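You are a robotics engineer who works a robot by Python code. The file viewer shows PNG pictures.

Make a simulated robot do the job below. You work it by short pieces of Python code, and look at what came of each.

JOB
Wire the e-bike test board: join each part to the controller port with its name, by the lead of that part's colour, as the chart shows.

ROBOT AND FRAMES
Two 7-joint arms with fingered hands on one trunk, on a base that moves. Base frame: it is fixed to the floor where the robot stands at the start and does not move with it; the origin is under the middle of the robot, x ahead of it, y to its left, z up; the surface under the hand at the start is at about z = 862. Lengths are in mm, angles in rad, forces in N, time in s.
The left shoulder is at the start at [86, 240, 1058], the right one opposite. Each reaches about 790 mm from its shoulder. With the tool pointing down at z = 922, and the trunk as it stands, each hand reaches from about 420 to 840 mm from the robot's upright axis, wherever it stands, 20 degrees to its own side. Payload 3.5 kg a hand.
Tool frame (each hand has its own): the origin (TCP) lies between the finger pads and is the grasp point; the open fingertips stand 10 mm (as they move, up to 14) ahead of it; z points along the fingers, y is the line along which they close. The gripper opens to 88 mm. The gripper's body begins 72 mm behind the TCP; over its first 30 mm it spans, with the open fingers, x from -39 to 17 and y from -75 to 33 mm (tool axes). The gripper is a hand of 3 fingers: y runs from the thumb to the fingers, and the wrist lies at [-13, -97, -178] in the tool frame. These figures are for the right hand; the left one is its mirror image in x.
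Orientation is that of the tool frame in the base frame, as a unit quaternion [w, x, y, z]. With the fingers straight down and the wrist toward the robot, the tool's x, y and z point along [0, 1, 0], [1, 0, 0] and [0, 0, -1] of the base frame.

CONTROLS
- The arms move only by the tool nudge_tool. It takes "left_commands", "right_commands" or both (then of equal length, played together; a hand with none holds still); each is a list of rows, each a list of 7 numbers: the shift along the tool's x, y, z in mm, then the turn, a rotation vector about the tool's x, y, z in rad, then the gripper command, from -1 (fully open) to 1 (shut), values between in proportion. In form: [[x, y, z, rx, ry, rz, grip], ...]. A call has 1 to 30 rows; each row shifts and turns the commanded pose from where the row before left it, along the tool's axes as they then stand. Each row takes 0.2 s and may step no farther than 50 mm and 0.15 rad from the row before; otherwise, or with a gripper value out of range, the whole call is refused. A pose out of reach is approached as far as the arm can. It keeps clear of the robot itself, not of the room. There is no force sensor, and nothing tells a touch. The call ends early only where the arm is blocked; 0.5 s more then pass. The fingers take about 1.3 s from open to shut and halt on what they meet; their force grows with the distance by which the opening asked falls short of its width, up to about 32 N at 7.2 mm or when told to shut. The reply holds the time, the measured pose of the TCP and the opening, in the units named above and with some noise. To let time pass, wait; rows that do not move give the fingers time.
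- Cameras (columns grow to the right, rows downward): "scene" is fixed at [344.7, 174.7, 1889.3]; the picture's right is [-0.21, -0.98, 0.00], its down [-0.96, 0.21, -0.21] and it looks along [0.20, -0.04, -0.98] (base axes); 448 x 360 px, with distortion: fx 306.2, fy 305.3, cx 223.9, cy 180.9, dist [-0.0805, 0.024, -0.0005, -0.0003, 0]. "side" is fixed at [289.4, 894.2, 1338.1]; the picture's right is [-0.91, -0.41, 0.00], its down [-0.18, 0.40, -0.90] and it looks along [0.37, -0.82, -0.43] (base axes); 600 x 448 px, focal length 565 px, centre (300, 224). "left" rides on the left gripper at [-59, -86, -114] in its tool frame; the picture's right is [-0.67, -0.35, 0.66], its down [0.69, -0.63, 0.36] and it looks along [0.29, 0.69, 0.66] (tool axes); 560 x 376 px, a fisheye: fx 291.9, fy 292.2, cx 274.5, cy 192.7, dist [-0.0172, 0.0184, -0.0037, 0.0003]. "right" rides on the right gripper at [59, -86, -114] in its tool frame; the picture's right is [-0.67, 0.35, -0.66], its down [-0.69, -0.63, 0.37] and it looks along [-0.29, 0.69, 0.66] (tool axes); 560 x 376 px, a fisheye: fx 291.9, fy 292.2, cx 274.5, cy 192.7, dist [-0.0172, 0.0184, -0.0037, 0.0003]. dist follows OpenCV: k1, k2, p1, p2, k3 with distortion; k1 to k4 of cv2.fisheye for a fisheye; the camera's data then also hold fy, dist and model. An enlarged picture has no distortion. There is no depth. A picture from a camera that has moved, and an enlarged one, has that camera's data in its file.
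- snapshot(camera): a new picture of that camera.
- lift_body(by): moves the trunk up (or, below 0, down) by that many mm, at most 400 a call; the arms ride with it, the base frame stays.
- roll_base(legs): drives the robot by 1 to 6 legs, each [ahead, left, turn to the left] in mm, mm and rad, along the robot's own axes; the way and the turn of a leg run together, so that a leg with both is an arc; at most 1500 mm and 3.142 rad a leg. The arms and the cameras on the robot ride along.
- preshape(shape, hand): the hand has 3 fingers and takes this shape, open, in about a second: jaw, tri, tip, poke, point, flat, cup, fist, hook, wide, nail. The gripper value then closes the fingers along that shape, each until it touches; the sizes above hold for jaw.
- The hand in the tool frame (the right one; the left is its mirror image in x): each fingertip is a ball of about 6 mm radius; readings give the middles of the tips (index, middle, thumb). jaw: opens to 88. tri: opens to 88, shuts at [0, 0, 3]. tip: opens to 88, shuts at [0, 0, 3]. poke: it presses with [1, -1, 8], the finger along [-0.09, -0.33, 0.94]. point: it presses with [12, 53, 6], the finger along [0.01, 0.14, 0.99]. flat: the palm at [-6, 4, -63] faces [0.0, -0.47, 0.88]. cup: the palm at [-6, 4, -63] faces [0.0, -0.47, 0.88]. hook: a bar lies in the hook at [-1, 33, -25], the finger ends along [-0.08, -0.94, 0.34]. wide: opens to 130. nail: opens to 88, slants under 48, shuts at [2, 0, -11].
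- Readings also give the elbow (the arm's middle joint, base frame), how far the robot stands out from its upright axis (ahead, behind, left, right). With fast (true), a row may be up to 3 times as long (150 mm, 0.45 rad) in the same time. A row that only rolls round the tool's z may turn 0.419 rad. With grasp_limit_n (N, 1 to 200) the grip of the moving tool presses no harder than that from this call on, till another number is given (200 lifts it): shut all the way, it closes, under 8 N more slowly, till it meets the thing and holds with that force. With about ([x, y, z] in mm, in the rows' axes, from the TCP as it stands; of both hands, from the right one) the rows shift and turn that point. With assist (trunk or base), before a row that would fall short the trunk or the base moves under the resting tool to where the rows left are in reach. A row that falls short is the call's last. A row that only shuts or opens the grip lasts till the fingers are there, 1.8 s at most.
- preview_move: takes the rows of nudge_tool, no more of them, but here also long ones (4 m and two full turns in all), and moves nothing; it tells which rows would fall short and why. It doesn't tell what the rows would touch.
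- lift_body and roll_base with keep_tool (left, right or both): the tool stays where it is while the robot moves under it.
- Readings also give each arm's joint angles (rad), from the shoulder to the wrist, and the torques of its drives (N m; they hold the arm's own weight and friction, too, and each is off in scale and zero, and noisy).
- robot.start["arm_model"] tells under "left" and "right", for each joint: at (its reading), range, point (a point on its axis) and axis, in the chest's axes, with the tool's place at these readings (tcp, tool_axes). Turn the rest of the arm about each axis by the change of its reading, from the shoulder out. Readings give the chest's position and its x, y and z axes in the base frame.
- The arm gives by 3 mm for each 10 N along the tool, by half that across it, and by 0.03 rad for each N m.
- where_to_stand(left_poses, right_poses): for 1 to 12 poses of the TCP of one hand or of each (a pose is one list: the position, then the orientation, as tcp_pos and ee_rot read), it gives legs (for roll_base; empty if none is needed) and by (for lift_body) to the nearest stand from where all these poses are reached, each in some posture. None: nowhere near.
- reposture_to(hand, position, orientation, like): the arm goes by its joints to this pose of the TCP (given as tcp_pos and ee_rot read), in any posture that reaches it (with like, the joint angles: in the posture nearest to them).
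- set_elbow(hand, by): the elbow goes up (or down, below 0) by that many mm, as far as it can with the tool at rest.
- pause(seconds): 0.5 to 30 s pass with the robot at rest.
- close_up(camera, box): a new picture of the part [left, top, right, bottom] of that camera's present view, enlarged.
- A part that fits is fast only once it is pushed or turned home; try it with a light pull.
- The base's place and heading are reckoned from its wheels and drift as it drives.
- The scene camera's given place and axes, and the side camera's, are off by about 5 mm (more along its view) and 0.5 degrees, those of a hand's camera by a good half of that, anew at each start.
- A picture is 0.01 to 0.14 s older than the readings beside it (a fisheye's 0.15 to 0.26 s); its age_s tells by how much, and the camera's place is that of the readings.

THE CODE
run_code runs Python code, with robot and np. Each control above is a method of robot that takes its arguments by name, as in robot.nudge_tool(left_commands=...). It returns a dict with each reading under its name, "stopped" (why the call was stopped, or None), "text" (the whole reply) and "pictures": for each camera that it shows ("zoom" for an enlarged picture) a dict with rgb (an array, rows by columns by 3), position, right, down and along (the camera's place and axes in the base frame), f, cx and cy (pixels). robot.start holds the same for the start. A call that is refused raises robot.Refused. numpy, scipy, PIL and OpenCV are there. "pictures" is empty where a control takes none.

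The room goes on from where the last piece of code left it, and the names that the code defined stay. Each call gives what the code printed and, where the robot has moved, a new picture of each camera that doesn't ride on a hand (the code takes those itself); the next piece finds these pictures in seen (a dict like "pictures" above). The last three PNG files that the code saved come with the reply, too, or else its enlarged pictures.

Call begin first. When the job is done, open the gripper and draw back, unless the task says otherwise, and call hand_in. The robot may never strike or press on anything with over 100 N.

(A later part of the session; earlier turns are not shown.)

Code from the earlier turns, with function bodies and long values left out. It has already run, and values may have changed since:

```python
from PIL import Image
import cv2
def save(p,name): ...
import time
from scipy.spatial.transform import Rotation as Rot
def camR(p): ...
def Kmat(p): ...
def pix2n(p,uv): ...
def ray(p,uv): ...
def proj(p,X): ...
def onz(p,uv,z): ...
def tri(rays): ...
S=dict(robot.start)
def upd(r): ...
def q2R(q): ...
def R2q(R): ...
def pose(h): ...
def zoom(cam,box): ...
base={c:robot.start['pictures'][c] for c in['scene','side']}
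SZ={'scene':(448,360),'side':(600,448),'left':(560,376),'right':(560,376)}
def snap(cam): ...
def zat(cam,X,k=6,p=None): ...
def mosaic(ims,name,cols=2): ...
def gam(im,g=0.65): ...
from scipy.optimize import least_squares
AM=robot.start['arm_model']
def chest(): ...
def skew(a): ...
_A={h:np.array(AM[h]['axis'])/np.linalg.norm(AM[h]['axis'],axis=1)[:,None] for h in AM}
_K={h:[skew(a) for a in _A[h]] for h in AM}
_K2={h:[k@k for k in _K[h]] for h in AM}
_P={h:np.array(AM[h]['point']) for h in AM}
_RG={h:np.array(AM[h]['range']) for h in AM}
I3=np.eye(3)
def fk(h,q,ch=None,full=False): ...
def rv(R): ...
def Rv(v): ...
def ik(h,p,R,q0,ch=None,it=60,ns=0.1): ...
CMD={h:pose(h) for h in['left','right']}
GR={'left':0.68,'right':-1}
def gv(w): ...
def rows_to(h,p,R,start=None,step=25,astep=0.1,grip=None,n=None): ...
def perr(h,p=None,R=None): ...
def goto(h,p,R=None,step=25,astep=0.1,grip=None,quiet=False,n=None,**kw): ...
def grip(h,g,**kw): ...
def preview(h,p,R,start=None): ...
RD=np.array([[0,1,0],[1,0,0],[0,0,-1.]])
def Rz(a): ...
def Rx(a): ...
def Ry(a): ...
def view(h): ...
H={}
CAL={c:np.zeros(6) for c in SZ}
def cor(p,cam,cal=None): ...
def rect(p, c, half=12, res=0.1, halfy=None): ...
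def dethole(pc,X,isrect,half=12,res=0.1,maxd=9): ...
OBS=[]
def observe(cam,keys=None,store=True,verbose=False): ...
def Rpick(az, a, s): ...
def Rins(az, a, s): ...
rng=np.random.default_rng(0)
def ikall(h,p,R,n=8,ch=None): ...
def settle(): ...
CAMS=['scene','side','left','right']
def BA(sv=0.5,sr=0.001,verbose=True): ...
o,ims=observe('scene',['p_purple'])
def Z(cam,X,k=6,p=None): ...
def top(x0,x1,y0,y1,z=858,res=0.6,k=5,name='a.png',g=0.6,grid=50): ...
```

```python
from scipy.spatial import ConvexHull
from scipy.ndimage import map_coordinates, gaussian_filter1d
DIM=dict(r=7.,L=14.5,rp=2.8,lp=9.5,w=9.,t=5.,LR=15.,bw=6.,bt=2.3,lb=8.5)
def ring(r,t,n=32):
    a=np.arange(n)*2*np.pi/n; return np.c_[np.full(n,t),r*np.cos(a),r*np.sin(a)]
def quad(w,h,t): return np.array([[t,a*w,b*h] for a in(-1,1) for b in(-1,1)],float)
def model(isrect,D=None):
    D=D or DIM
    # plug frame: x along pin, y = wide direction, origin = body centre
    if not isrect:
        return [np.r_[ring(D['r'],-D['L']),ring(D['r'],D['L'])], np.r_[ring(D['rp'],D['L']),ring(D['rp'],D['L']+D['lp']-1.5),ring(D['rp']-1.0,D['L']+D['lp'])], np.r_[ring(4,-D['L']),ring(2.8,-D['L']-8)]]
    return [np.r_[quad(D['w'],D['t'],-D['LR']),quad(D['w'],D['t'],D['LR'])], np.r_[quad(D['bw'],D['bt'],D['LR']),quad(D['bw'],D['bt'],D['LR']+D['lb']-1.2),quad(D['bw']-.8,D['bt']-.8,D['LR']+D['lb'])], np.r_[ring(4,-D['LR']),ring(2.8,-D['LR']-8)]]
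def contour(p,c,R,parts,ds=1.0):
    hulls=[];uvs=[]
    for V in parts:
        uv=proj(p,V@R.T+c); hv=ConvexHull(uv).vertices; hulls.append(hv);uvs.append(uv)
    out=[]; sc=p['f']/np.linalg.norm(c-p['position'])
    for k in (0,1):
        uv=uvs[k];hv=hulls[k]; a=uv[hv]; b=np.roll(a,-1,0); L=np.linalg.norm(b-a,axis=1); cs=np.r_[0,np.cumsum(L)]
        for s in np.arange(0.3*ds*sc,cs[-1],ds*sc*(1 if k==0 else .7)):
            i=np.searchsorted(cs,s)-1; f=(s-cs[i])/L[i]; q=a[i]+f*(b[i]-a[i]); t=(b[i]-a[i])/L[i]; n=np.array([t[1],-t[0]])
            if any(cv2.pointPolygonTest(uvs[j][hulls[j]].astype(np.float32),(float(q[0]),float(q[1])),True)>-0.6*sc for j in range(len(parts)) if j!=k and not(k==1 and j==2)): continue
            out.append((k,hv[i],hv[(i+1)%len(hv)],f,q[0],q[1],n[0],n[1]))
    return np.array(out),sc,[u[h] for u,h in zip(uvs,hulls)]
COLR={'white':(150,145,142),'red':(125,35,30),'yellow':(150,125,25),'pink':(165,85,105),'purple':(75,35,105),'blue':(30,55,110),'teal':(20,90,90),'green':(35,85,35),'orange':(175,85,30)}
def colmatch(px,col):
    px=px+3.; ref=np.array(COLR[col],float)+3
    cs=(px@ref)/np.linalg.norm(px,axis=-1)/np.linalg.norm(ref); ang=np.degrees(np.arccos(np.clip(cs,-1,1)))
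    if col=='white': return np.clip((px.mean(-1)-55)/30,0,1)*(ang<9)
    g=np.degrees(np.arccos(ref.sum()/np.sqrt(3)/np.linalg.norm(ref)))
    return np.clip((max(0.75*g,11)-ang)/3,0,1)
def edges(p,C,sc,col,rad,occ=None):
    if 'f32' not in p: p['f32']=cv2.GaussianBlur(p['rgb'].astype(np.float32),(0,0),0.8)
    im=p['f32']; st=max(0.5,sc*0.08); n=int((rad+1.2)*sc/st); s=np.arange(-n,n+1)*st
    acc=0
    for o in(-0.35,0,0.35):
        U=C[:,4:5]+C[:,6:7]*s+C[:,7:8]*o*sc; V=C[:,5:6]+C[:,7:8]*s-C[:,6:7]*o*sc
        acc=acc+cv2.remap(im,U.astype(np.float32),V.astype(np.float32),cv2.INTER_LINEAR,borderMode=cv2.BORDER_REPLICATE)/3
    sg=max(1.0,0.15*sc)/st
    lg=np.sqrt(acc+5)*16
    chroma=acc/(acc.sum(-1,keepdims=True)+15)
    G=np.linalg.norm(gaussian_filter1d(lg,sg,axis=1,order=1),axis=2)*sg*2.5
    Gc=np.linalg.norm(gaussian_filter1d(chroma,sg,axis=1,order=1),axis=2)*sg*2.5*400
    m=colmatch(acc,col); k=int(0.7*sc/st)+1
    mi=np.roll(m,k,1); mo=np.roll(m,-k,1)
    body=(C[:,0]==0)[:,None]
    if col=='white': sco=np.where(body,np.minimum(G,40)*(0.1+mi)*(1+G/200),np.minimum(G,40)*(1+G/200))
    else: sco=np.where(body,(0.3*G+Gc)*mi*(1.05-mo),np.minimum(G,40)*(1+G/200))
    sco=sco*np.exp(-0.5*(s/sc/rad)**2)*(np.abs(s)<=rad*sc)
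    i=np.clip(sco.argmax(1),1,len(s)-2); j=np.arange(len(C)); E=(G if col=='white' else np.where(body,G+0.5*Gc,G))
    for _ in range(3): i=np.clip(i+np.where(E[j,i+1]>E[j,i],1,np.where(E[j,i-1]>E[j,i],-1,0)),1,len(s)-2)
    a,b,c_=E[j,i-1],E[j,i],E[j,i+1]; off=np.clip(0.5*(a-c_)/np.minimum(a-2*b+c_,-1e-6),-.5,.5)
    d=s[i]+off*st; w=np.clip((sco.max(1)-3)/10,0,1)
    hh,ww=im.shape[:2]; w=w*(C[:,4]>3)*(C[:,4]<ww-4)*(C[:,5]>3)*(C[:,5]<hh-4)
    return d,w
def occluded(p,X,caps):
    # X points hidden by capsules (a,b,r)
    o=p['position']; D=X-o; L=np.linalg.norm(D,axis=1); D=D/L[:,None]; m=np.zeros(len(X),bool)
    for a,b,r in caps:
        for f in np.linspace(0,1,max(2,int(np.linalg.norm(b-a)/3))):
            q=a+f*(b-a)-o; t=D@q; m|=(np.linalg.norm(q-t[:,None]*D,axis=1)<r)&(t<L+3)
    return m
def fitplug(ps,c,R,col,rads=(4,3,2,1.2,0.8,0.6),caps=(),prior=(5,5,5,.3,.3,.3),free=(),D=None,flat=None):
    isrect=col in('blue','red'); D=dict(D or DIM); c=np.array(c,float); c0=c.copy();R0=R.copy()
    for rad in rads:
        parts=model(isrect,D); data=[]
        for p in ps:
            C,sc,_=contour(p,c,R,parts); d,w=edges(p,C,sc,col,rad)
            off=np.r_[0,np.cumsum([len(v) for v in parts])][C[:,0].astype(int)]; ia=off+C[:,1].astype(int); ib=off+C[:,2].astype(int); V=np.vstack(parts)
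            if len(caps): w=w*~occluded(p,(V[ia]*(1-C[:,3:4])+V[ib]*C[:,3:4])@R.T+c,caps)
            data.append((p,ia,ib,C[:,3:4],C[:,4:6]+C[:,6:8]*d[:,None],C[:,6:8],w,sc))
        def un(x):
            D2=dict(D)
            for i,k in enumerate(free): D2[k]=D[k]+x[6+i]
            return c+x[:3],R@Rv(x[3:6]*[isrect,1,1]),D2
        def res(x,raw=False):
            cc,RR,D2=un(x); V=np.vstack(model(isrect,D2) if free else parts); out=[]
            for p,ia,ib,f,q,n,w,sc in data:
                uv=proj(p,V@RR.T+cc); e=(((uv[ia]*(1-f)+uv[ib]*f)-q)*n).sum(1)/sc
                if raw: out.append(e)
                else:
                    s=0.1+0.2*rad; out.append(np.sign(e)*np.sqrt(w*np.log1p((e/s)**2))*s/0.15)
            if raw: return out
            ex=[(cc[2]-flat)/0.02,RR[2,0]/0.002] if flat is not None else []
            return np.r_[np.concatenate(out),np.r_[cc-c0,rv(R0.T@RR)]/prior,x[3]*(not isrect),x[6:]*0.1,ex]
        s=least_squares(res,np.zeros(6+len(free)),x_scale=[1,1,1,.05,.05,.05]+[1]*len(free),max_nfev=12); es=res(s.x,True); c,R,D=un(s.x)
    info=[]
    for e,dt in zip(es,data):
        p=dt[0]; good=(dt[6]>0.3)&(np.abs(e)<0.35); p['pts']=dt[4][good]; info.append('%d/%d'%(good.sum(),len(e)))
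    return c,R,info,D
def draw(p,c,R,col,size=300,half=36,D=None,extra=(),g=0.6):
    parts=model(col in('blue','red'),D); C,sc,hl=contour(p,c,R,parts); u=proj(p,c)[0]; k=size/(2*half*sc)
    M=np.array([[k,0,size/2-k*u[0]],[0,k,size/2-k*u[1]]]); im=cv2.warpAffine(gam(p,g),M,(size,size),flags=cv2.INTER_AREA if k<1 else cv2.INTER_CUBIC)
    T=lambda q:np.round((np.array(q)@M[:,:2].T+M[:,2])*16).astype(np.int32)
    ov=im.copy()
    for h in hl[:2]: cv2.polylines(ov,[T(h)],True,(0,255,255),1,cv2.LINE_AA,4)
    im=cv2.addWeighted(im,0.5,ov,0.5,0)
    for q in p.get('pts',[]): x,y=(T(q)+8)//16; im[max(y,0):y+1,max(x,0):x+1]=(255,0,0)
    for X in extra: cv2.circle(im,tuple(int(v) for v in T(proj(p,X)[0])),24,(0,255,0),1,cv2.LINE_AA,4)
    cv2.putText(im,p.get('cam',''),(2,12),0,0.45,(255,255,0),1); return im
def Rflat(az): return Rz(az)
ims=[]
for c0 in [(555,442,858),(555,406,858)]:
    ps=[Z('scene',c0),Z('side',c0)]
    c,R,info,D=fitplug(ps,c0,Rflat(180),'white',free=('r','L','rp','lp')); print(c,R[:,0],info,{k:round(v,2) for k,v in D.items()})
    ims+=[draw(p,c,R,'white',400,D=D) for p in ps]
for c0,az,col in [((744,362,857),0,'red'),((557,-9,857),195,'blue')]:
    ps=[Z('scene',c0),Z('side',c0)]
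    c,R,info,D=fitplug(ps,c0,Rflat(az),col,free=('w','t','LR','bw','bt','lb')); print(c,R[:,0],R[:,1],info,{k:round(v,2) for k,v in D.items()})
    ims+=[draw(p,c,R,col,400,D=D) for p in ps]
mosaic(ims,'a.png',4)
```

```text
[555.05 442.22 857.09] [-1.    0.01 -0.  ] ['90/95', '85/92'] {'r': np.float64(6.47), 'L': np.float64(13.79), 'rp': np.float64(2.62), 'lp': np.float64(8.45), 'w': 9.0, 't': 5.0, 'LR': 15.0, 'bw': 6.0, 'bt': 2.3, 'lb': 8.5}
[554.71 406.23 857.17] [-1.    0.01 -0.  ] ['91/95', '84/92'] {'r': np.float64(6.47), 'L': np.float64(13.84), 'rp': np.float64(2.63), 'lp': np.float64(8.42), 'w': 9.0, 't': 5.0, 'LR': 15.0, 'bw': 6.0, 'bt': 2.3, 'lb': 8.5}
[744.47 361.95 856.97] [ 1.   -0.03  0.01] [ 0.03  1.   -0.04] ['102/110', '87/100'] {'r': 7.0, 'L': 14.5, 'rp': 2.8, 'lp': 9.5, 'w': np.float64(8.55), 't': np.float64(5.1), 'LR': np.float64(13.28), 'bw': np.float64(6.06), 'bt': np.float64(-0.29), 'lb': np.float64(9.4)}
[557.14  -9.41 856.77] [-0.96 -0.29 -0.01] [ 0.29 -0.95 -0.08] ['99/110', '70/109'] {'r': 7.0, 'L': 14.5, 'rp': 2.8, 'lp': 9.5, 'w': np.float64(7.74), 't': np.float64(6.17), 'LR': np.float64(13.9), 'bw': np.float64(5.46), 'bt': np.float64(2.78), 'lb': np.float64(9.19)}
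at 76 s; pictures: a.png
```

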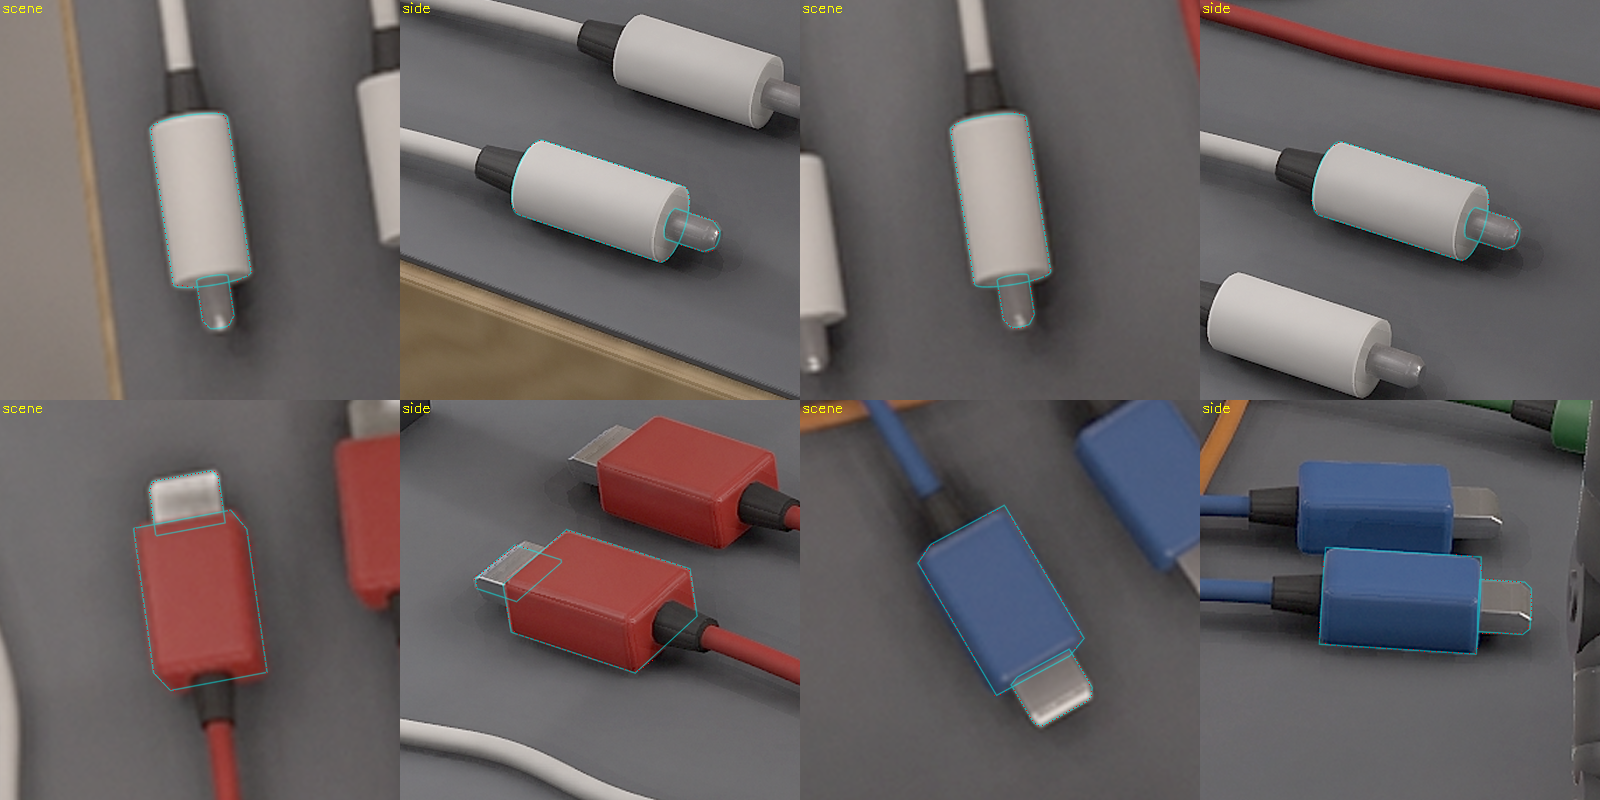

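```python
DIM.update(r=6.5,L=13.85,rp=2.65,lp=8.5,w=8.3,t=5.4,LR=13.8,bw=5.9,bt=2.2,lb=9.)
def fkb(h,Q,ch=None):
    m=AM[h]; N=len(Q); cp,cR=ch if ch is not None else chest()
    R=np.tile(cR,(N,1,1)); t=np.tile(cp,(N,1)); pts=np.zeros((N,7,3));axs=np.zeros((N,7,3))
    for i in range(7):
        p=_P[h][i]; pts[:,i]=R@p+t; axs[:,i]=R@_A[h][i]; th=(Q[:,i]-m['at'][i])[:,None,None]
        R=R@(I3+np.sin(th)*_K[h][i]+(1-np.cos(th))*_K2[h][i]); t=pts[:,i]-R@p
    return R@np.array(m['tcp'])+t,R@np.array(m['tool_axes']).T,pts,axs
def ikb(h,P,R,Q,ch=None,it=50,ns=0.15):
    lo,hi=_RG[h].T; mid=(lo+hi)/2; Q=Q.copy()
    for k in range(it+1):
        p,RR,pts,axs=fkb(h,Q,ch)
        e=np.c_[(P-p)/300,Rot.from_matrix(R@RR.transpose(0,2,1)).as_rotvec()]
        if k==it: break
        JT=np.concatenate([np.cross(axs,p[:,None]-pts)/300,axs],2); J=JT.transpose(0,2,1)
        g=-((Q-mid)/((hi-lo)/2))**7*ns*(k<it-8)
        dq=g+(JT@np.linalg.solve(J@JT+1e-3*np.eye(6),(e-(J@g[...,None])[...,0])[...,None]))[...,0]
        n=np.abs(dq).max(1,keepdims=True); dq*=np.minimum(1,0.4/np.maximum(n,1e-9)); Q=np.clip(Q+dq,lo,hi)
    err=300*(np.linalg.norm(e[:,:3],axis=1)+np.linalg.norm(e[:,3:],axis=1))
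    return Q,err,np.minimum(Q-lo,hi-Q).min(1),pts
def scan(h,poses,n=24,ch=None):
    P=np.repeat(np.array([p for p,R in poses],float),n,0); R=np.repeat(np.array([R for p,R in poses]),n,0)
    lo,hi=_RG[h].T; Q=rng.uniform(lo*.9,hi*.9,(len(P),7)); Q[:,0]=rng.uniform(-.8,2.2,len(P));Q[:,1]=rng.uniform(.3,2.2,len(P)); Q[:,2]=rng.uniform(-1.5,1.5,len(P))
    Q,err,m,pts=ikb(h,P,R,Q,ch); cp=(ch or chest())[0]; sg=1 if h=='left' else -1
    ok=(err<2)&((pts[:,3,2]>1000)|((pts[:,3,0]<150)&(pts[:,3,2]>900)))&(np.linalg.norm((pts[:,3]-cp)[:,:2],axis=1)>220)
    m=np.where(ok,m,-1).reshape(-1,n); return m,Q.reshape(-1,n,7),pts.reshape(-1,n,7,3)
def table(h,name,p,fn,a=45,ch=None):
    azs=list(range(-180,180,30))
    for s in(-1,1):
        m,Q,pts=scan(h,[(p,fn(az,a,s)) for az in azs],ch=ch)
        print('%-5s %-14s %2d'%(h,name,s),' '.join('%5.2f'%x if x>=0 else '   - ' for x in m.max(1)))
t=time.time()
for dx,dz in[(0,0),(0,150),(-120,0),(-120,150)]:
    ch=(chest()[0]+[dx,0,dz],chest()[1]); print('base',dx,dz,' '*11,' '.join('%5d'%a for a in range(-180,180,30)))
    for name,p,fn in [('pick555,400',(555,400,857),Rpick),('pick550,220',(550,220,857),Rpick),('pick620,100',(620,100,857),Rpick),('pick750,300',(750,300,857),Rpick),('ins455,150',(455,150,912),Rins),('ins340,215',(340,215,900),Rins),('ins340,24',(340,24,900),Rins)]:
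        table('left',name,p,fn,ch=ch)
print(time.time()-t)
```

```text
base 0 0              -180  -150  -120   -90   -60   -30     0    30    60    90   120   150
left  pick555,400    -1    -     -   0.84  0.62  0.68  0.43  0.34  0.55  0.55  0.38    -     - 
left  pick555,400     1  0.55    -     -     -   0.46  1.20  0.84  0.56  0.40  0.53    -   0.35
left  pick550,220    -1    -   0.98  0.64  0.60  0.13  0.24  0.43  0.54  0.41  0.18    -     - 
left  pick550,220     1  0.29    -     -   0.47  1.15  0.78  0.46  0.28  0.33  0.29  0.56  0.32
left  pick620,100    -1    -     -   0.56  0.71  0.20  0.43  0.59  0.54    -     -     -     - 
left  pick620,100     1    -     -     -     -   0.92  1.02  0.71    -   0.25  0.39  0.54    - 
left  pick750,300    -1    -     -     -     -   1.13  0.12  0.40    -     -     -     -     - 
left  pick750,300     1    -     -     -     -     -     -   0.81  1.20  1.21  0.83    -     - 
left  ins455,150     -1  0.13  0.02  0.06  0.35  0.44  0.40  0.32  0.30  0.57  0.91  0.60  0.29
left  ins455,150      1  0.19  0.51  0.48  0.40  0.33  0.52  0.94  0.69  0.46  0.18    -     - 
left  ins340,215     -1    -     -     -     -   0.15  0.16  0.52  0.51  0.58  0.47  0.31  0.04
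left  ins340,215      1    -   0.04  0.31  0.54  0.67  0.69  0.60  0.42  0.22    -     -     - 
left  ins340,24      -1    -     -   0.17  0.37  0.51  0.56  0.53  0.64  0.72  0.44  0.14    - 
left  ins340,24       1  0.36  0.49  0.51  0.58  0.72  0.90  0.63  0.31  0.04    -     -   0.03
base 0 150              -180  -150  -120   -90   -60   -30     0    30    60    90   120   150
left  pick555,400    -1    -     -     -   1.05  0.95  0.72  0.64  0.70  0.63    -     -     - 
left  pick555,400     1    -     -     -     -     -   0.88  1.12  0.81  0.70  0.81  0.70  0.78
left  pick550,220    -1    -   0.35  0.75  0.89  0.64  0.58  0.70  0.59  0.50    -     -     - 
left  pick550,220     1    -     -     -     -   0.97  1.06  0.73  0.59  0.61  0.67  0.60  0.61
left  pick620,100    -1    -     -   0.81  1.13  0.65  0.51  0.66  0.30    -     -     -     - 
left  pick620,100     1    -     -     -     -   0.28  1.03  0.99  0.90  0.91  0.66    -     - 
left  pick750,300    -1    -     -     -     -   0.69  0.89  0.61    -     -     -     -     - 
left  pick750,300     1    -     -     -     -     -     -     -   0.86  0.85    -     -     - 
left  ins455,150     -1  0.25  0.18  0.30  0.46  0.40  0.45  0.47  0.48  0.67  1.01  0.79  0.48
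left  ins455,150      1  0.42  0.43  0.51  0.52  0.49  0.58  1.08  0.90  0.67  0.37  0.20  0.22
left  ins340,215     -1  0.02    -     -   0.16  0.32  0.47  0.63  0.69  0.78  0.66  0.47  0.23
left  ins340,215      1  0.11  0.32  0.56  0.70  0.68  0.72  0.82  0.63  0.41  0.16    -     - 
left  ins340,24      -1  0.08  0.17  0.40  0.26  0.32  0.42  0.59  0.77  0.92  0.65  0.37  0.16
left  ins340,24       1  0.24  0.27  0.34  0.48  0.67  0.90  0.70  0.55  0.29  0.12  0.13  0.30
base -120 0              -180  -150  -120   -90   -60   -30     0    30    60    90   120   150
left  pick555,400    -1    -     -     -   0.68  1.17  0.81  0.19  0.51    -     -     -     - 
left  pick555,400     1    -     -     -     -     -     -   1.06  1.05  0.92  1.10  0.89    - 
left  pick550,220    -1    -     -   0.56  0.83  0.81  0.16  0.43  0.62    -     -     -     - 
left  pick550,220     1    -     -     -     -     -   1.03  0.99  0.78  0.84  0.31  0.56    - 
left  pick620,100    -1    -     -     -   0.88  0.72  0.32  0.49    -     -     -     -     - 
left  pick620,100     1    -     -     -     -     -   0.29  0.79  1.10  0.69    -     -     - 
left  pick750,300    -1    -     -     -     -     -     -     -     -     -     -     -     - 
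left  pick750,300     1    -     -     -     -     -     -     -     -     -     -     -     - 
left  ins455,150     -1  0.48  0.36  0.48  0.74  0.37  0.21    -     -     -   0.51  1.21  0.78
left  ins455,150      1  0.39  0.46  0.29    -     -     -     -   0.89  0.53  0.60  0.12  0.34
left  ins340,215     -1  0.11  0.03    -   0.22  0.40  0.38  0.33  0.30  0.46  0.78  0.72  0.40
left  ins340,215      1  0.09  0.41  0.48  0.41  0.34  0.46  0.82  0.70  0.58  0.30  0.03  0.00
left  ins340,24      -1  0.12  0.16  0.40  0.63  0.50  0.32  0.02  0.10  0.66  0.99  0.62  0.30
left  ins340,24       1  0.57  0.53  0.39    -     -   0.49  0.98  0.64  0.44  0.15  0.08  0.26
base -120 150              -180  -150  -120   -90   -60   -30     0    30    60    90   120   150
left  pick555,400    -1    -     -     -     -   0.98  1.05  0.63  0.71    -     -     -     - 
left  pick555,400     1    -     -     -     -     -     -   0.65  1.16  1.21  1.07    -     - 
left  pick550,220    -1    -     -     -   0.93  0.98  0.75  0.54  0.52    -     -     -     - 
left  pick550,220     1    -     -     -     -     -   0.58  1.20  1.07  1.12  0.88    -     - 
left  pick620,100    -1    -     -     -     -   0.89  0.48    -     -     -     -     -     - 
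left  pick620,100     1    -     -     -     -     -     -   0.69  0.91  0.59    -     -     - 
left  pick750,300    -1    -     -     -     -     -     -     -     -     -     -     -     - 
left  pick750,300     1    -     -     -     -     -     -     -     -     -     -     -     - 
left  ins455,150     -1  0.66  0.56  0.66  0.67  0.63    -     -     -     -     -   1.04  0.97
left  ins455,150      1  0.27  0.61  0.38    -     -     -     -   0.58  0.84  0.81  0.58  0.59
left  ins340,215     -1  0.33  0.20  0.25  0.47  0.39  0.41  0.50  0.49  0.63  1.02  0.91  0.59
left  ins340,215      1  0.37  0.49  0.36  0.53  0.48  0.64  0.99  0.99  0.80  0.48  0.25  0.21
left  ins340,24      -1  0.37  0.41  0.57  0.49  0.37  0.28    -   0.04  0.70  1.10  0.83  0.53
left  ins340,24       1  0.52  0.37  0.25    -     -     -   0.81  0.79  0.69  0.44  0.37  0.50
9.427597284317017
at 76 s; pictures: none, as the robot has not moved
```

```python
upd(robot.preshape(shape='tip',hand='left')); grip('left',gv(13))
R=Rz(15)@Rx(25)@RD
goto('left',(400,380,1080),R); settle()
P,RR=pose('left'); print(S['left_fingertips'],S['left_grip_width'])
def toolplane(p,h,ax,val,ur,vr,res=0.3,grid=10):
    P,RR=pose(h); us=np.arange(ur[0],ur[1],res); vs=np.arange(vr[0],vr[1],res); U,V=np.meshgrid(us,vs)
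    X=np.zeros(U.shape+(3,)); X[...,ax]=val; X[...,1-ax]=U; X[...,2]=V
    uv=proj(p,X.reshape(-1,3)@RR.T+P).astype(np.float32).reshape(U.shape+(2,))
    im=gam(cv2.remap(p['rgb'],uv[...,0],uv[...,1],cv2.INTER_LINEAR),.55).copy()
    for u in range(ur[0],ur[1],grid):
        for v in range(vr[0],vr[1],grid): cv2.circle(im,(int((u-ur[0])/res),int((v-vr[0])/res)),1,(255,255,0),-1)
    for u in range(ur[0],ur[1],2*grid): cv2.putText(im,str(u),(int((u-ur[0])/res)-8,im.shape[0]-4),0,.4,(255,255,0),1)
    for v in range(vr[0],vr[1],2*grid): cv2.putText(im,str(v),(2,int((v-vr[0])/res)+4),0,.4,(255,255,0),1)
    return im
p=Z('side',P+RR@[0,-30,-80],k=1.9); print('view dir in tool',RR.T@(P-p['position'])/np.linalg.norm(P-p['position']))
a=toolplane(p,'left',0,0,(-160,80),(-220,20),res=0.33)
goto('left',(400,380,1080),Rz(-70)@Ry(-25)@RD); settle(); P,RR=pose('left')
p=Z('side',P+RR@[0,-30,-80],k=1.6); print('view dir in tool',RR.T@(P-p['position'])/np.linalg.norm(P-p['position']))
b=toolplane(p,'left',1,-40,(-120,80),(-220,20),res=0.33)
mosaic([a,b],'a.png')
```

```text
left at [ 400.3  380.3 1080. ] err [0.3 0.3 0. ] [-0.05 -0.04 -0.2 ] w 11.7
[[-0.8, 12.2, 2.3], [8.5, -2.8, -38.9], [-0.6, -13.7, 3.8]] 11.7
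view dir in tool [-1.   -0.04  0.02]
left at [ 400.3  380.1 1080. ] err [0.3 0.1 0. ] [1.85 0.59 4.67] w 11.7
view dir in tool [-0.19  0.64  0.75]
at 88 s; pictures: scene, side, a.png
```

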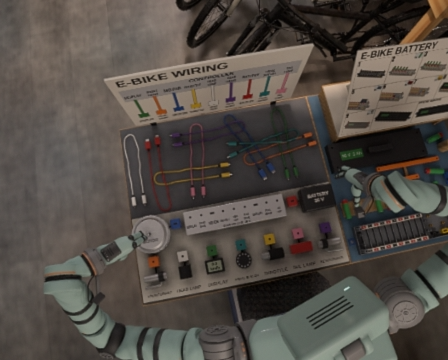

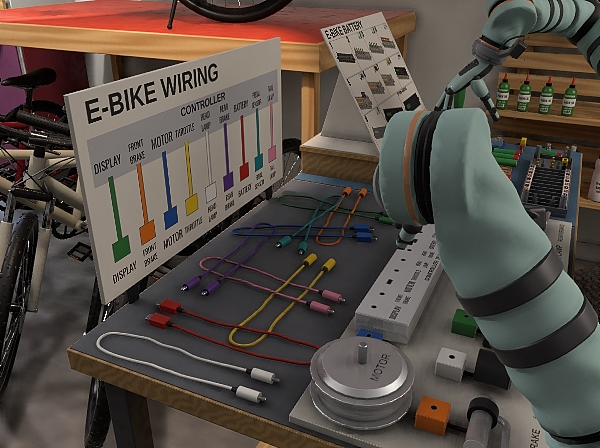

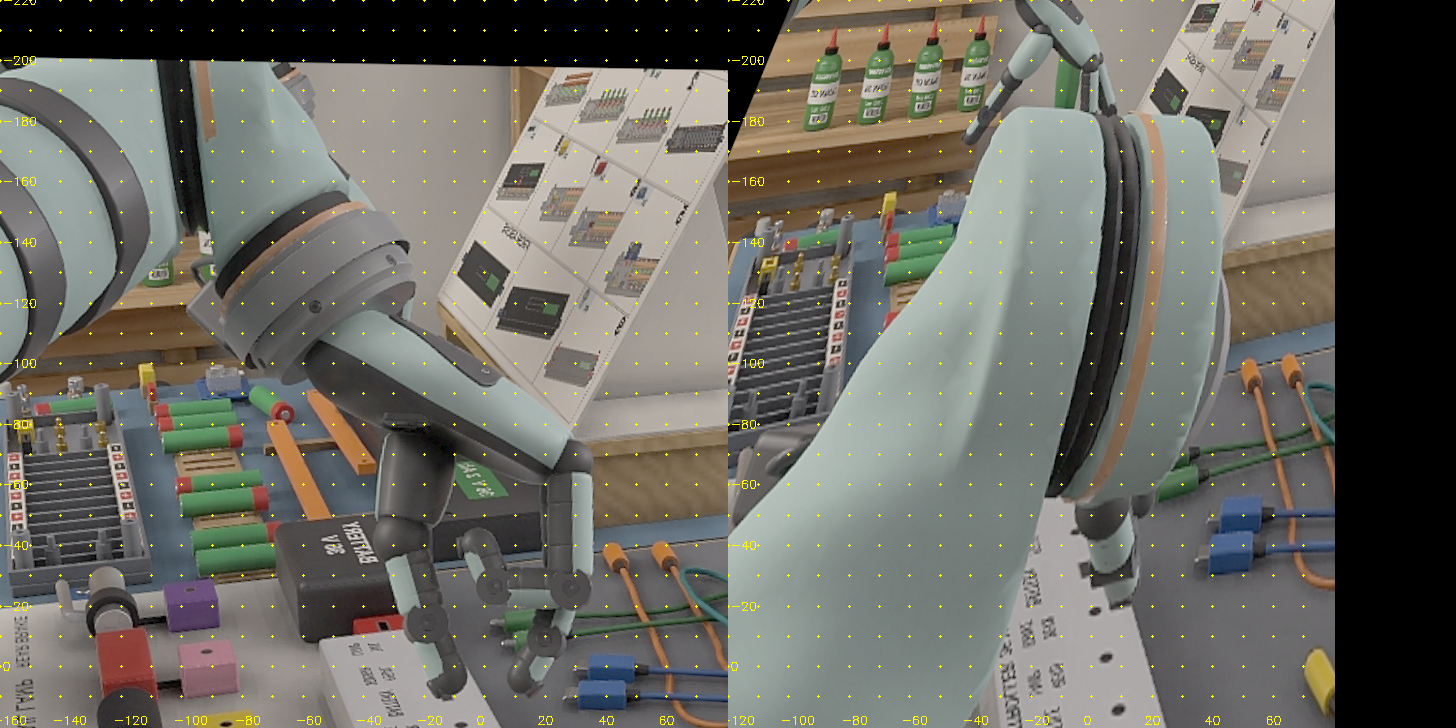

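```python
def handcaps(h,P,R,w=13,tips=None):
    sg=1 if h=='left' else -1; o=(w-13)/2
    T=lambda x,y,z:P+R@np.array([x*sg,y,z],float)
    it=T(-.5,12.5+o,2.5); tt=T(-.5,-13-o,3)
    if tips is not None: it=P+R@np.array(tips[0]); tt=P+R@np.array(tips[2])
    return [(tt,T(0,-19-.8*o,-14),7),(T(0,-19-.8*o,-14),T(0,-25-.4*o,-44),8.5),(T(0,-25-.4*o,-44),T(0,-21,-75),14),
      (it,T(-4,20+o,-10),7),(T(-4,20+o,-10),T(-9,27+.6*o,-28),8),(T(-9,27+.6*o,-28),T(-14,28,-68),8.5),
      (T(10,27,-27),T(9,4,-27),8),(T(9,4,-27),T(8,-3,-39),7),(T(10,27,-27),T(12,27,-68),8.5),
      (T(-10,22,-72),T(-5,-45,-105),14),(T(12,22,-72),T(18,-45,-105),14),
      (T(13,-62,-130),T(13,-97,-178),42),(T(-59,-86,-114),T(-20,-70,-135),20)]
BOX={'table':([240,-900,0],[830,465,850.6]),'board':([255,-230,0],[495,460,862]),'ctrl':([398,-52,0],[478,285,896.4]),'motor':([390,345,0],[495,455,905]),'shaft':([435,392,0],[452,410,930]),
 'batt':([385,-215,0],[485,-105,908]),'parts':([265,-215,0],[325,445,900]),'socks':([315,-185,0],[360,425,884.5]),'chart':([805,-170,0],[860,410,1140]),'poster':([590,-700,0],[830,-275,1150]),'next':([200,-900,0],[830,-240,900])}
def boxdist(X,b):
    lo,hi=np.array(b[0]),np.array(b[1]); return np.linalg.norm(np.maximum(np.maximum(lo-X,X-hi),0),axis=-1)
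def clear(h,P,R,pts=None,skip=(),w=13):
    caps=handcaps(h,P,R,w); out=[]
    if pts is not None: caps=caps+[(pts[3],pts[5],48),(pts[1],pts[3],55),(pts[5],pts[6],45)]
    for i,(a,b,r) in enumerate(caps):
        if i in skip: continue
        X=a+np.linspace(0,1,10)[:,None]*(b-a)
        for k,bx in BOX.items(): out.append((round(float(boxdist(X,bx).min()-r),1),i,k))
    return sorted(out)[:3]
def sols(h,p,R,n=60,ch=None):
    m,Q,pts=scan(h,[(p,R)],n,ch); out=[]
    for i in np.argsort(-m[0]):
        if m[0,i]<0: break
        if all(np.abs(Q[0,i]-o[1]).max()>0.8 for o in out): out.append((m[0,i],Q[0,i],pts[0,i]))
    return out
def follow(h,q,poses,ch=None):
    out=[]; Q=np.array([q],float); p0,R0=fk(h,q,ch)
    for p,R in poses:
        w=rv(R0.T@R); n=int(max(np.linalg.norm(np.array(p)-p0)/40,np.linalg.norm(w)/.2))+1; mm=9;ee=0
        for i in range(1,n+1):
            Q,e,m,pts=ikb(h,(p0+(np.array(p)-p0)*i/n)[None],(R0@Rv(w*i/n))[None],Q,ch,it=14); mm=min(mm,m[0]);ee=max(ee,e[0])
        out.append((mm,ee,Q[0].copy(),pts[0])); p0,R0=np.array(p,float),R
    return out
print(S['left_joint angles'],perr('left'))
for az in(180,170):
  for m,q,pts in sols('left',(555,406,857),Rpick(az,45,1)):
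    print(az,round(m,2),q,pts[3],pts[5],clear('left',np.array([555,406,857]),Rpick(az,45,1),pts,skip=(0,3)))
    for f in follow('left',q,[((555,406,950),Rpick(az,45,1)),((530,350,980),Rpick(120,20,1)),((500,250,980),Rpick(60,-20,1)),((453,116,940),Rins(30,45,1))]): print('    ',round(f[0],2),round(f[1],1),f[2],f[3][3])
```

```text
[0.391, 1.272, 0.721, 1.792, 2.861, -2.032, 0.105] (array([0.9, 0.5, 0. ]), array([0.03, 0.01, 0.08]))
180 0.57 [ 1.69  0.17  1.8   0.6  -1.59 -2.2   1.59] [ 403.1   213.88 1027.52] [671.83 309.16 991.79] [(2.6, 4, 'table'), (7.8, 1, 'table'), (11.3, 5, 'table')]
     0.56 0.0 [ 1.83  0.17  1.75  0.69 -1.59 -2.29  1.49] [ 406.09  200.42 1073.55]
     0.0 33.7 [ 1.83 -0.4   1.4   1.97 -0.97 -1.54 -0.26] [ 340.68   47.83 1035.08]
     0.0 19.7 [ 2.33 -0.06  2.12  1.95 -0.44 -2.35 -0.82] [ 354.4    95.25 1188.  ]
     0.0 5.9 [ 2.39 -0.07  2.57  1.74 -0.52 -2.55 -0.69] [ 346.22   82.66 1190.29]
180 0.25 [ 1.81  0.67 -2.32  0.6  -2.19  2.43 -2.7 ] [ 399.48  303.44 1083.32] [671.81 309.12 991.77] [(2.6, 4, 'table'), (7.8, 1, 'table'), (11.3, 5, 'table')]
     0.08 0.0 [ 2.03  0.72 -2.49  0.69 -2.18  2.55 -2.88] [ 391.75  301.51 1148.68]
     0.22 0.0 [ 2.34  1.4  -2.06  1.96 -2.41  1.78 -2.31] [ 264.56  444.92 1226.77]
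     0.0 97.7 [ 1.7   1.7  -1.37  1.95 -1.28  0.96 -3.  ] [ 206.22  507.16 1156.67]
     0.0 194.9 [ 1.06  0.98 -0.53  1.72 -1.55  1.62 -3.  ] [308.9  434.92 972.18]
180 0.16 [ 1.76  0.71 -2.06  0.6   2.71 -2.58  2.43] [ 396.67  314.59 1074.47] [671.83 309.14 991.77] [(2.6, 4, 'table'), (7.8, 1, 'table'), (11.3, 5, 'table')]
     0.0 58.2 [ 2.    0.76 -2.31  0.69  2.86 -2.7   2.46] [ 390.39  311.9  1142.76]
     0.17 0.0 [ 2.1   1.44 -1.75  1.97  1.85 -1.95  1.98] [ 269.21  459.6  1194.84]
     0.45 0.0 [ 1.7   1.7  -1.37  1.96  2.37 -0.96  0.36] [ 205.4   507.51 1156.48]
     0.12 0.0 [ 1.31  1.21 -0.98  1.76  2.74 -1.3   0.21] [ 306.86  458.47 1051.35]
180 0.08 [ 1.79  0.22  2.21  0.6  -0.32  2.09 -2.93] [ 406.37  217.45 1052.66] [671.81 309.12 991.77] [(2.6, 4, 'table'), (7.8, 1, 'table'), (11.3, 5, 'table')]
     0.0 6.6 [ 2.01  0.27  2.37  0.69 -0.58  2.14 -3.  ] [ 404.4   209.78 1119.43]
     0.0 170.6 [ 2.83  0.13  2.57  1.98  0.15  0.29 -3.  ] [ 268.37  112.45 1314.77]
     0.0 740.1 [ 2.97  1.14  2.57  2.31 -0.62  0.67 -3.  ] [ 206.61  399.46 1318.73]
     0.0 955.0 [ 2.97  2.57  2.57  2.19 -1.34  1.95 -2.92] [ 50.63 500.66 971.8 ]
170 0.41 [ 1.65  0.    1.63  0.86 -1.61 -1.95  1.23] [ 392.96  169.71 1008.21] [653.24 290.35 991.79] [(2.6, 4, 'table'), (7.8, 1, 'table'), (11.3, 5, 'table')]
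     0.4 0.0 [ 1.79  0.02  1.58  0.93 -1.61 -2.04  1.12] [ 398.25  161.96 1052.14]
     0.0 30.1 [ 1.79 -0.4   1.36  1.97 -0.94 -1.57 -0.24] [ 340.76   49.77 1028.03]
     0.0 16.4 [ 2.32 -0.06  2.11  1.95 -0.42 -2.37 -0.8 ] [ 355.21   94.42 1184.8 ]
     0.0 5.6 [ 2.39 -0.07  2.57  1.74 -0.52 -2.56 -0.69] [ 346.22   82.56 1190.15]
170 0.41 [ 1.85  0.78 -2.16  0.86 -2.35  2.34 -2.6 ] [ 391.52  327.43 1104.56] [653.2  290.31 991.77] [(2.6, 4, 'table'), (7.8, 1, 'table'), (11.3, 5, 'table')]
     0.17 0.0 [ 2.1   0.8  -2.4   0.92 -2.21  2.38 -2.73] [ 380.92  316.49 1172.8 ]
     0.27 0.0 [ 2.34  1.4  -2.06  1.96 -2.41  1.78 -2.31] [ 264.54  444.82 1226.95]
     0.0 97.7 [ 1.7   1.7  -1.37  1.95 -1.28  0.96 -3.  ] [ 206.21  507.16 1156.69]
     0.0 194.9 [ 1.06  0.98 -0.53  1.72 -1.55  1.62 -3.  ] [308.9  434.92 972.18]
170 0.37 [ 1.81  0.8  -2.04  0.86  2.5  -2.43  2.35] [ 389.56  334.91 1096.99] [653.24 290.33 991.77] [(2.6, 4, 'table'), (7.8, 1, 'table'), (11.3, 5, 'table')]
     0.16 0.0 [ 2.05  0.84 -2.24  0.92  2.71 -2.52  2.33] [ 379.6   329.38 1163.38]
     0.37 0.0 [ 2.1   1.44 -1.75  1.97  1.85 -1.95  1.98] [ 269.18  459.52 1195.07]
     0.45 0.0 [ 1.7   1.7  -1.37  1.96  2.37 -0.96  0.36] [ 205.4   507.49 1156.56]
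     0.12 0.0 [ 1.31  1.21 -0.98  1.76  2.74 -1.3   0.21] [ 306.86  458.48 1051.45]
170 0.14 [ 1.88  0.1   2.25  0.86 -0.2   1.73 -2.86] [ 401.78  173.63 1067.51] [653.21 290.31 991.77] [(2.6, 4, 'table'), (7.8, 1, 'table'), (11.3, 5, 'table')]
     0.02 0.0 [ 2.07  0.14  2.3   0.92 -0.36  1.81 -2.99] [ 397.01  167.69 1128.27]
     0.0 170.6 [ 2.83  0.13  2.57  1.98  0.15  0.29 -3.  ] [ 268.37  112.45 1314.77]
     0.0 740.1 [ 2.97  1.14  2.57  2.31 -0.62  0.67 -3.  ] [ 206.61  399.46 1318.73]
     0.0 955.0 [ 2.97  2.57  2.57  2.19 -1.34  1.95 -2.92] [ 50.63 500.66 971.8 ]
at 88 s; pictures: none, as the robot has not moved
```

```python
G={'left':np.array([-0.6,-0.6,3.]),'right':np.array([0.6,-0.6,3.])}
def fine(h,p,R=None,tol=0.4,it=6,mask=(1,1,1),quiet=False,gain=0.8):
    p=np.array(p,float); log=[]
    for i in range(it):
        e=(p-pose(h)[0])*mask; log.append(round(float(np.linalg.norm(e)),1))
        if np.linalg.norm(e)<tol: break
        c=CMD[h][0]+gain*e
        if np.linalg.norm(c-p)>8: print('fine: command too far',c-p); break
        goto(h,c,R,quiet=True)
    if not quiet: print('fine',log,pose(h)[0]-p,'cmd off',CMD[h][0]-p)
def tipsw(h):
    P,R=pose(h); return np.array(S[h+'_fingertips'])@R.T+P
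def caps(h): return handcaps(h,*pose(h),w=S[h+'_grip_width'],tips=S[h+'_fingertips'])
goto('left',(450,390,1050),Rz(-50)@RD)
c0=np.array([554.7,406.2,857.15]); R=Rpick(179.5,0,-1); grip('left',gv(25))
print(preview('left',c0+[0,0,40],R))
goto('left',c0+[0,0,120],R); goto('left',c0-R@G['left']+[0,0,30],R); fine('left',c0-R@G['left']+[0,0,30]); settle()
print(S['left_joint angles'],tipsw('left'))
ps=[Z('left',c0,k=3)]
c,Rp,info,_=fitplug(ps,c0,Rflat(180),'white',caps=caps('left'),flat=857.15); print(c,Rp[:,0],info)
p2=Z('side',c0+[0,0,20])
mosaic([draw(ps[0],c,Rp,'white',450,50,extra=tipsw('left')),draw(p2,c,Rp,'white',450,50,extra=tipsw('left'))],'a.png')
```

```text
left at [ 450.4  396.  1050.4] err [0.4 6.  0.4] [1.95 0.34 4.3 ] w 11.7
every row is in reach
left fingertips at the last pose, as now bent (base frame): [[553.0, 407.0, 894.0], [559.0, 427.0, 936.0], [550.0, 444.0, 895.0]]
left at [552.5 421.  977.1] err [-2.2  14.8  -0.05] [2.06 0.11 4.28] w 23.8
BIG ERROR time_s: 92.7
left_tcp_pos: [552.5, 421.0, 977.1]
left_ee_rot: [-0.018, 0.999, 0.033, -0.001]
left_grip_width: 23.8
left_shape: tip
left_fingertips: [[-0.1, 18.2, 2.6], [7.2, -3.1, -38.6], [-0.3, -18.9, 2.6]]
left_joint angles: [1.211, 1.206, -0.307, 1.038, 2.77, -2.492, -0.325]
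left_joint torques: [14.7, 8.97, 4.76, 1.72, 0.28, 0.26, 0.05]
left_elbow: [292.2, 467.9, 1048.9]
right_tcp_pos: [420.3, -200.4, 1040.9]
right_ee_rot: [-0.084, 0.638, 0.759, -0.099]
right_grip_width: 87.3
right_shape: jaw
right_fingertips: [[5.1, 48.4, 1.6], [-8.8, 50.0, 2.9], [0.2, -50.1, 0.6]]
right_joint angles: [2.1, 1.548, -1.318, 2.243, -1.887, 1.731, -2.66]
right_joint torques: [7.12, 0.82, 3.84, -3.18, -0.1, -0.15, 0.01]
right_elbow: [240.3, -477.8, 1203.7]
left joints allow a turn about the tool's z of: [0.0, -2.967]
trunk travel left (down, up): [-152.0, 303.0]
robot x, y, heading: [-0.2, 3.5, 0.004]
stands out: [615.0, 233.0, 567.0, 541.0]
chest position: [46.4, 0.4, 1068.3]
chest axes: [[0.9699, 0.0, -0.2435], [-0.0001, 1.0, -0.0004], [0.2435, 0.0005, 0.9699]]
left at [552.9 424.8 889.7] err [-2.39 19.21 -0.45] [2.06 0.11 4.4 ] w 23.8
BIG ERROR time_s: 94.3
left_tcp_pos: [552.9, 424.8, 889.7]
left_ee_rot: [-0.018, 0.999, 0.034, -0.001]
left_grip_width: 23.8
left_shape: tip
left_fingertips: [[-0.1, 18.2, 2.6], [7.2, -3.1, -38.6], [-0.3, -18.9, 2.6]]
left_joint angles: [0.998, 1.08, -0.136, 1.073, 2.524, -2.386, -0.489]
left_joint torques: [15.12, 9.88, 4.36, 1.86, 0.34, 0.18, 0.11]
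left_elbow: [285.4, 468.8, 993.3]
right_tcp_pos: [420.3, -200.3, 1041.0]
right_ee_rot: [-0.084, 0.638, 0.759, -0.099]
right_grip_width: 87.3
right_shape: jaw
right_fingertips: [[5.1, 48.4, 1.6], [-8.8, 50.0, 2.9], [0.2, -50.1, 0.6]]
right_joint angles: [2.098, 1.548, -1.318, 2.241, -1.887, 1.73, -2.658]
right_joint torques: [6.89, 0.13, 4.15, -3.63, -0.14, -0.13, -0.04]
right_elbow: [240.2, -475.6, 1202.9]
left joints allow a turn about the tool's z of: [0.349, -2.793]
trunk travel left (down, up): [-152.0, 303.0]
robot x, y, heading: [-0.2, 3.5, 0.004]
stands out: [617.0, 233.0, 573.0, 541.0]
chest position: [45.9, 0.5, 1068.8]
chest axes: [[0.9701, -0.0001, -0.2426], [0.0, 1.0, -0.0006], [0.2426, 0.0006, 0.9701]]
fine: command too far [  1.92 -15.36   0.36]
fine [19.4] [-2.39 19.21 -0.45] cmd off [0. 0. 0.]
[1.0, 1.08, -0.136, 1.073, 2.524, -2.386, -0.489] [[554.13 406.54 886.75]
 [560.1  426.79 928.68]
 [551.41 443.52 888.08]]
[554.7  406.2  857.15] [-1.  0.  0.] ['0/92']
at 95 s; pictures: scene, side, a.png
```

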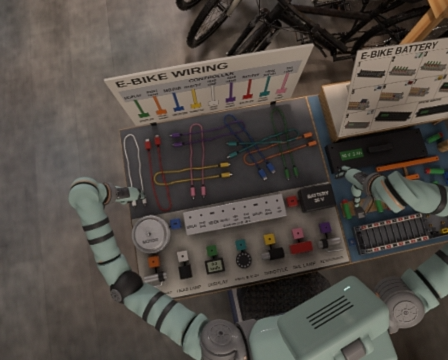

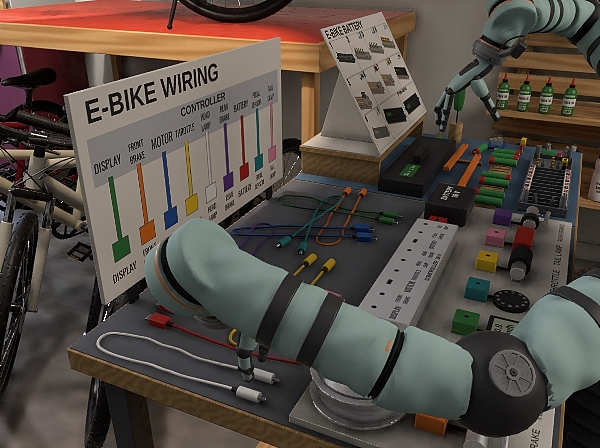

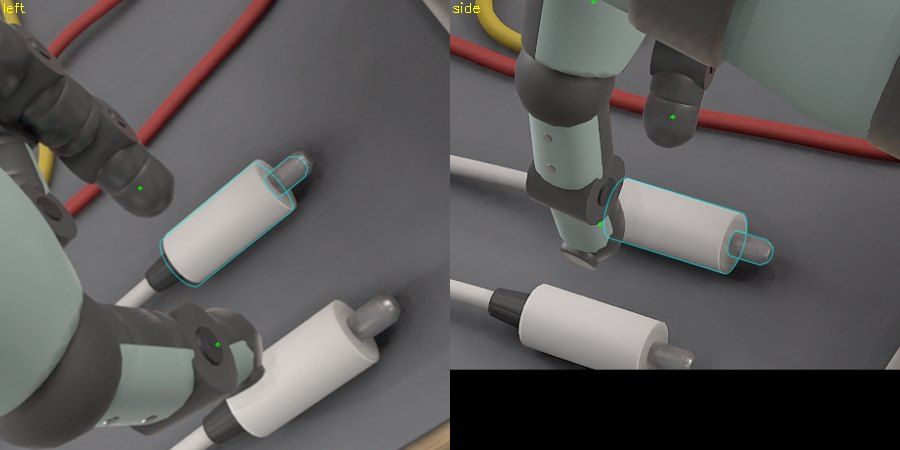

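```python
class Bad(Exception): pass
def rebase(h=None):
    for k in ([h] if h else ['left','right']):
        P,R=pose(k); CMD[k]=(P,R)
def goto(h,p,R=None,step=25,astep=0.1,grip=None,quiet=False,n=None,contact=False,check=True,**kw):
    if R is None: R=CMD[h][1]
    p=np.array(p,float); rows=rows_to(h,p,R,step=step,astep=astep,grip=grip,n=n)
    big=np.linalg.norm(p-CMD[h][0])>12 or np.linalg.norm(rv(R.T@CMD[h][1]))>0.08
    if check and big:
        t=robot.preview_move(**{h+'_commands':rows if len(rows)<=30 else rows_to(h,p,R,n=30)})['text']
        if not t.startswith('every row'): raise Bad(t)
    if grip is not None: GR[h]=grip
    for i in range(0,len(rows),30):
        r=upd(robot.nudge_tool(**{h+'_commands':rows[i:i+30]},**kw))
        if r['stopped'] or 'short' in r['text']:
            rebase(h); raise Bad(r['text'])
    CMD[h]=(p,R); e,w=perr(h)
    if not quiet: print(h,'at',pose(h)[0].round(1),'err',e.round(1),np.degrees(w).round(1),'w',S[h+'_grip_width'])
    if not contact and (np.linalg.norm(e)>5 or np.linalg.norm(w)>0.03): raise Bad('big error %s %s'%(e,np.degrees(w)))
    return True
def caps(h,own=True):
    c=handcaps(h,*pose(h),w=S[h+'_grip_width'],tips=S[h+'_fingertips']); return c[:-2] if own else c
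def lift(by):
    r=upd(robot.lift_body(by=by)); rebase(); print('trunk',S['chest position'],S['trunk travel left (down, up)'],pose('left')[0],pose('right')[0])
rebase(); lift(110)
c0=np.array([554.7,406.2,857.15]); R=Rpick(179.5,0,-1)
goto('left',c0+[0,0,100],R); goto('left',c0-R@G['left']+[0,0,25],R); fine('left',c0-R@G['left']+[0,0,25]); settle()
print(S['left_joint angles'],S['left_elbow'],tipsw('left'))
ps=[Z('left',c0,k=3)]
c,Rp,info,_=fitplug(ps,c0,Rflat(180),'white',caps=caps('left'),flat=857.15); print(c,Rp[:,0],info)
p2=Z('side',c0+[0,0,10])
mosaic([draw(ps[0],c,Rp,'white',450,50,extra=tipsw('left')),draw(p2,c,Rp,'white',450,50,extra=tipsw('left'))],'a.png')
```

```text
trunk [5.2, -0.1, 1183.0] [-262.0, 193.0] [553.6 424.4 999.2] [ 420.3 -200.9 1149.4]
left at [554.5 406.4 956.7] err [-0.2  0.2 -0.4] [ 0.3 -0.3 -0.2] w 23.8
left at [555.8 406.4 886.8] err [0.5 0.8 1.6] [ 0.1 -0.1 -0.2] w 23.8
fine [1.9, 1.6, 0.6, 0.7, 0.3] [-0.09 -0.29 -0.05] cmd off [ 0.7   0.06 -0.08]
[1.065, 0.794, -0.351, 0.459, 2.19, -2.101, -1.143] [299.8, 395.4, 1101.9] [[554.89 387.11 882.43]
 [562.28 408.16 923.74]
 [555.14 424.21 882.57]]
[554.   405.89 857.15] [-1.    0.01  0.  ] ['78/95']
at 102 s; pictures: scene, side, a.png
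```

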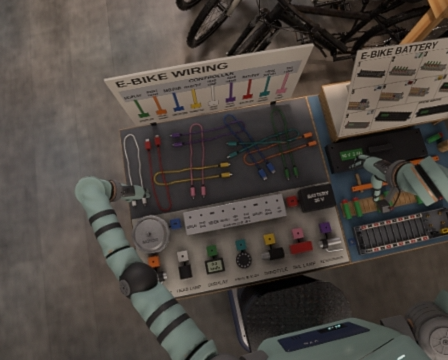

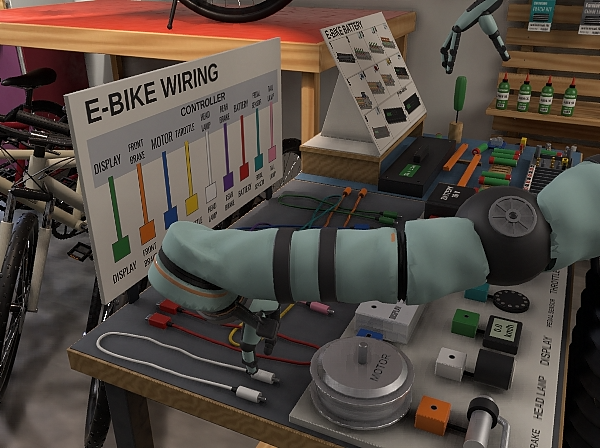

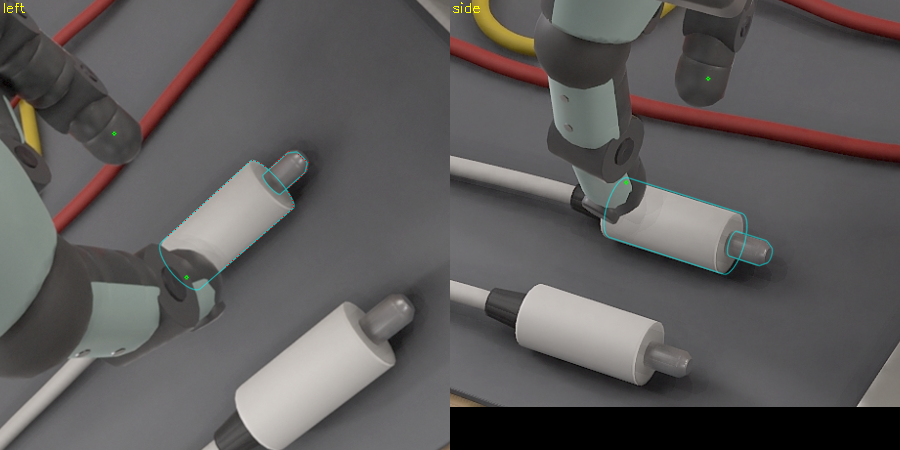

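```python
tgt=c+[0,0,0.7]-R@G['left']
goto('left',CMD['left'][0]+(tgt+[0,0,3]-pose('left')[0]),step=8); fine('left',tgt+[0,0,3],tol=0.6)
goto('left',CMD['left'][0]-[0,0,3],contact=True); fine('left',tgt,tol=0.6,it=3); print(tipsw('left'))
ims=[]
def inhand(h,c,Rp,col,cams=('side',),rads=(3,2,1.2,.8,.6),size=400,half=36,prior=(5,5,5,.3,.3,.3),k=3):
    ps=[Z(h,c,k=k)]+[Z(cm,c) for cm in cams]
    c,Rp,info,_=fitplug(ps,c,Rp,col,caps=caps(h),rads=rads,prior=prior); P,RR=pose(h)
    ct=RR.T@(c-P); dt=RR.T@Rp[:,0]
    print('plug',c,'dir',Rp[:,0].round(3),info,'| in tool',ct,dt.round(3),'a=%.1f'%np.degrees(np.arctan2(dt[2],abs(dt[0]))),'w',S[h+'_grip_width'],S[h+'_fingertips'][0],S[h+'_fingertips'][2])
    return c,Rp,[draw(p,c,Rp,col,size,half,extra=tipsw(h)[[0,2]]) for p in ps]
print(grip('left',1,grasp_limit_n=12)); settle()
c,Rp,im=inhand('left',c,Rp,'white'); ims+=im
goto('left',CMD['left'][0]+[0,0,30],step=8); settle()
c,Rp,im=inhand('left',c+[0,0,30],Rp,'white'); ims+=im
mosaic(ims,'a.png',4)
```

```text
left at [555.5 406.8 864.7] err [0.1 1.2 0.9] [ 0.1 -0.2 -0.2] w 23.8
fine [2.0, 2.1, 2.3, 1.3, 1.8, 2.2] [ 0.2  -0.18  0.25] cmd off [ 0.08 -0.93 -0.74]
left at [553.9 405.2 861.3] err [-0.8  0.8  1.2] [ 0.3 -0.1 -0.2] w 23.8
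fine [0.8, 0.8, 0.3] [-0.3  -0.08  0.15] cmd off [ 1.2  -0.95 -1.46]
[[553.39 386.43 857.68]
 [561.38 407.98 899.65]
 [554.24 424.12 858.51]]
8.2
plug [554.45 399.45 852.06] dir [-0.99  0.12  0.  ] ['37/89', '17/89'] | in tool [0.17 5.7  8.9 ] [-0.99 -0.11 -0.01] a=-0.4 w 8.3 [-2.6, 11.1, 3.2] [-0.3, -8.8, 1.3]
left at [555.5 405.1 890.4] err [-0.3  0.8  1. ] [ 0.3 -0.2 -0.1] w 8.5
plug [553.63 406.41 887.97] dir [-1.    0.01 -0.03] ['49/92', '53/90'] | in tool [-1.79 -1.28  2.33] [-1.   -0.    0.03] a=1.6 w 8.5 [-2.6, 11.1, 3.2] [-0.3, -8.8, 1.3]
at 112 s; pictures: scene, side, a.png
```

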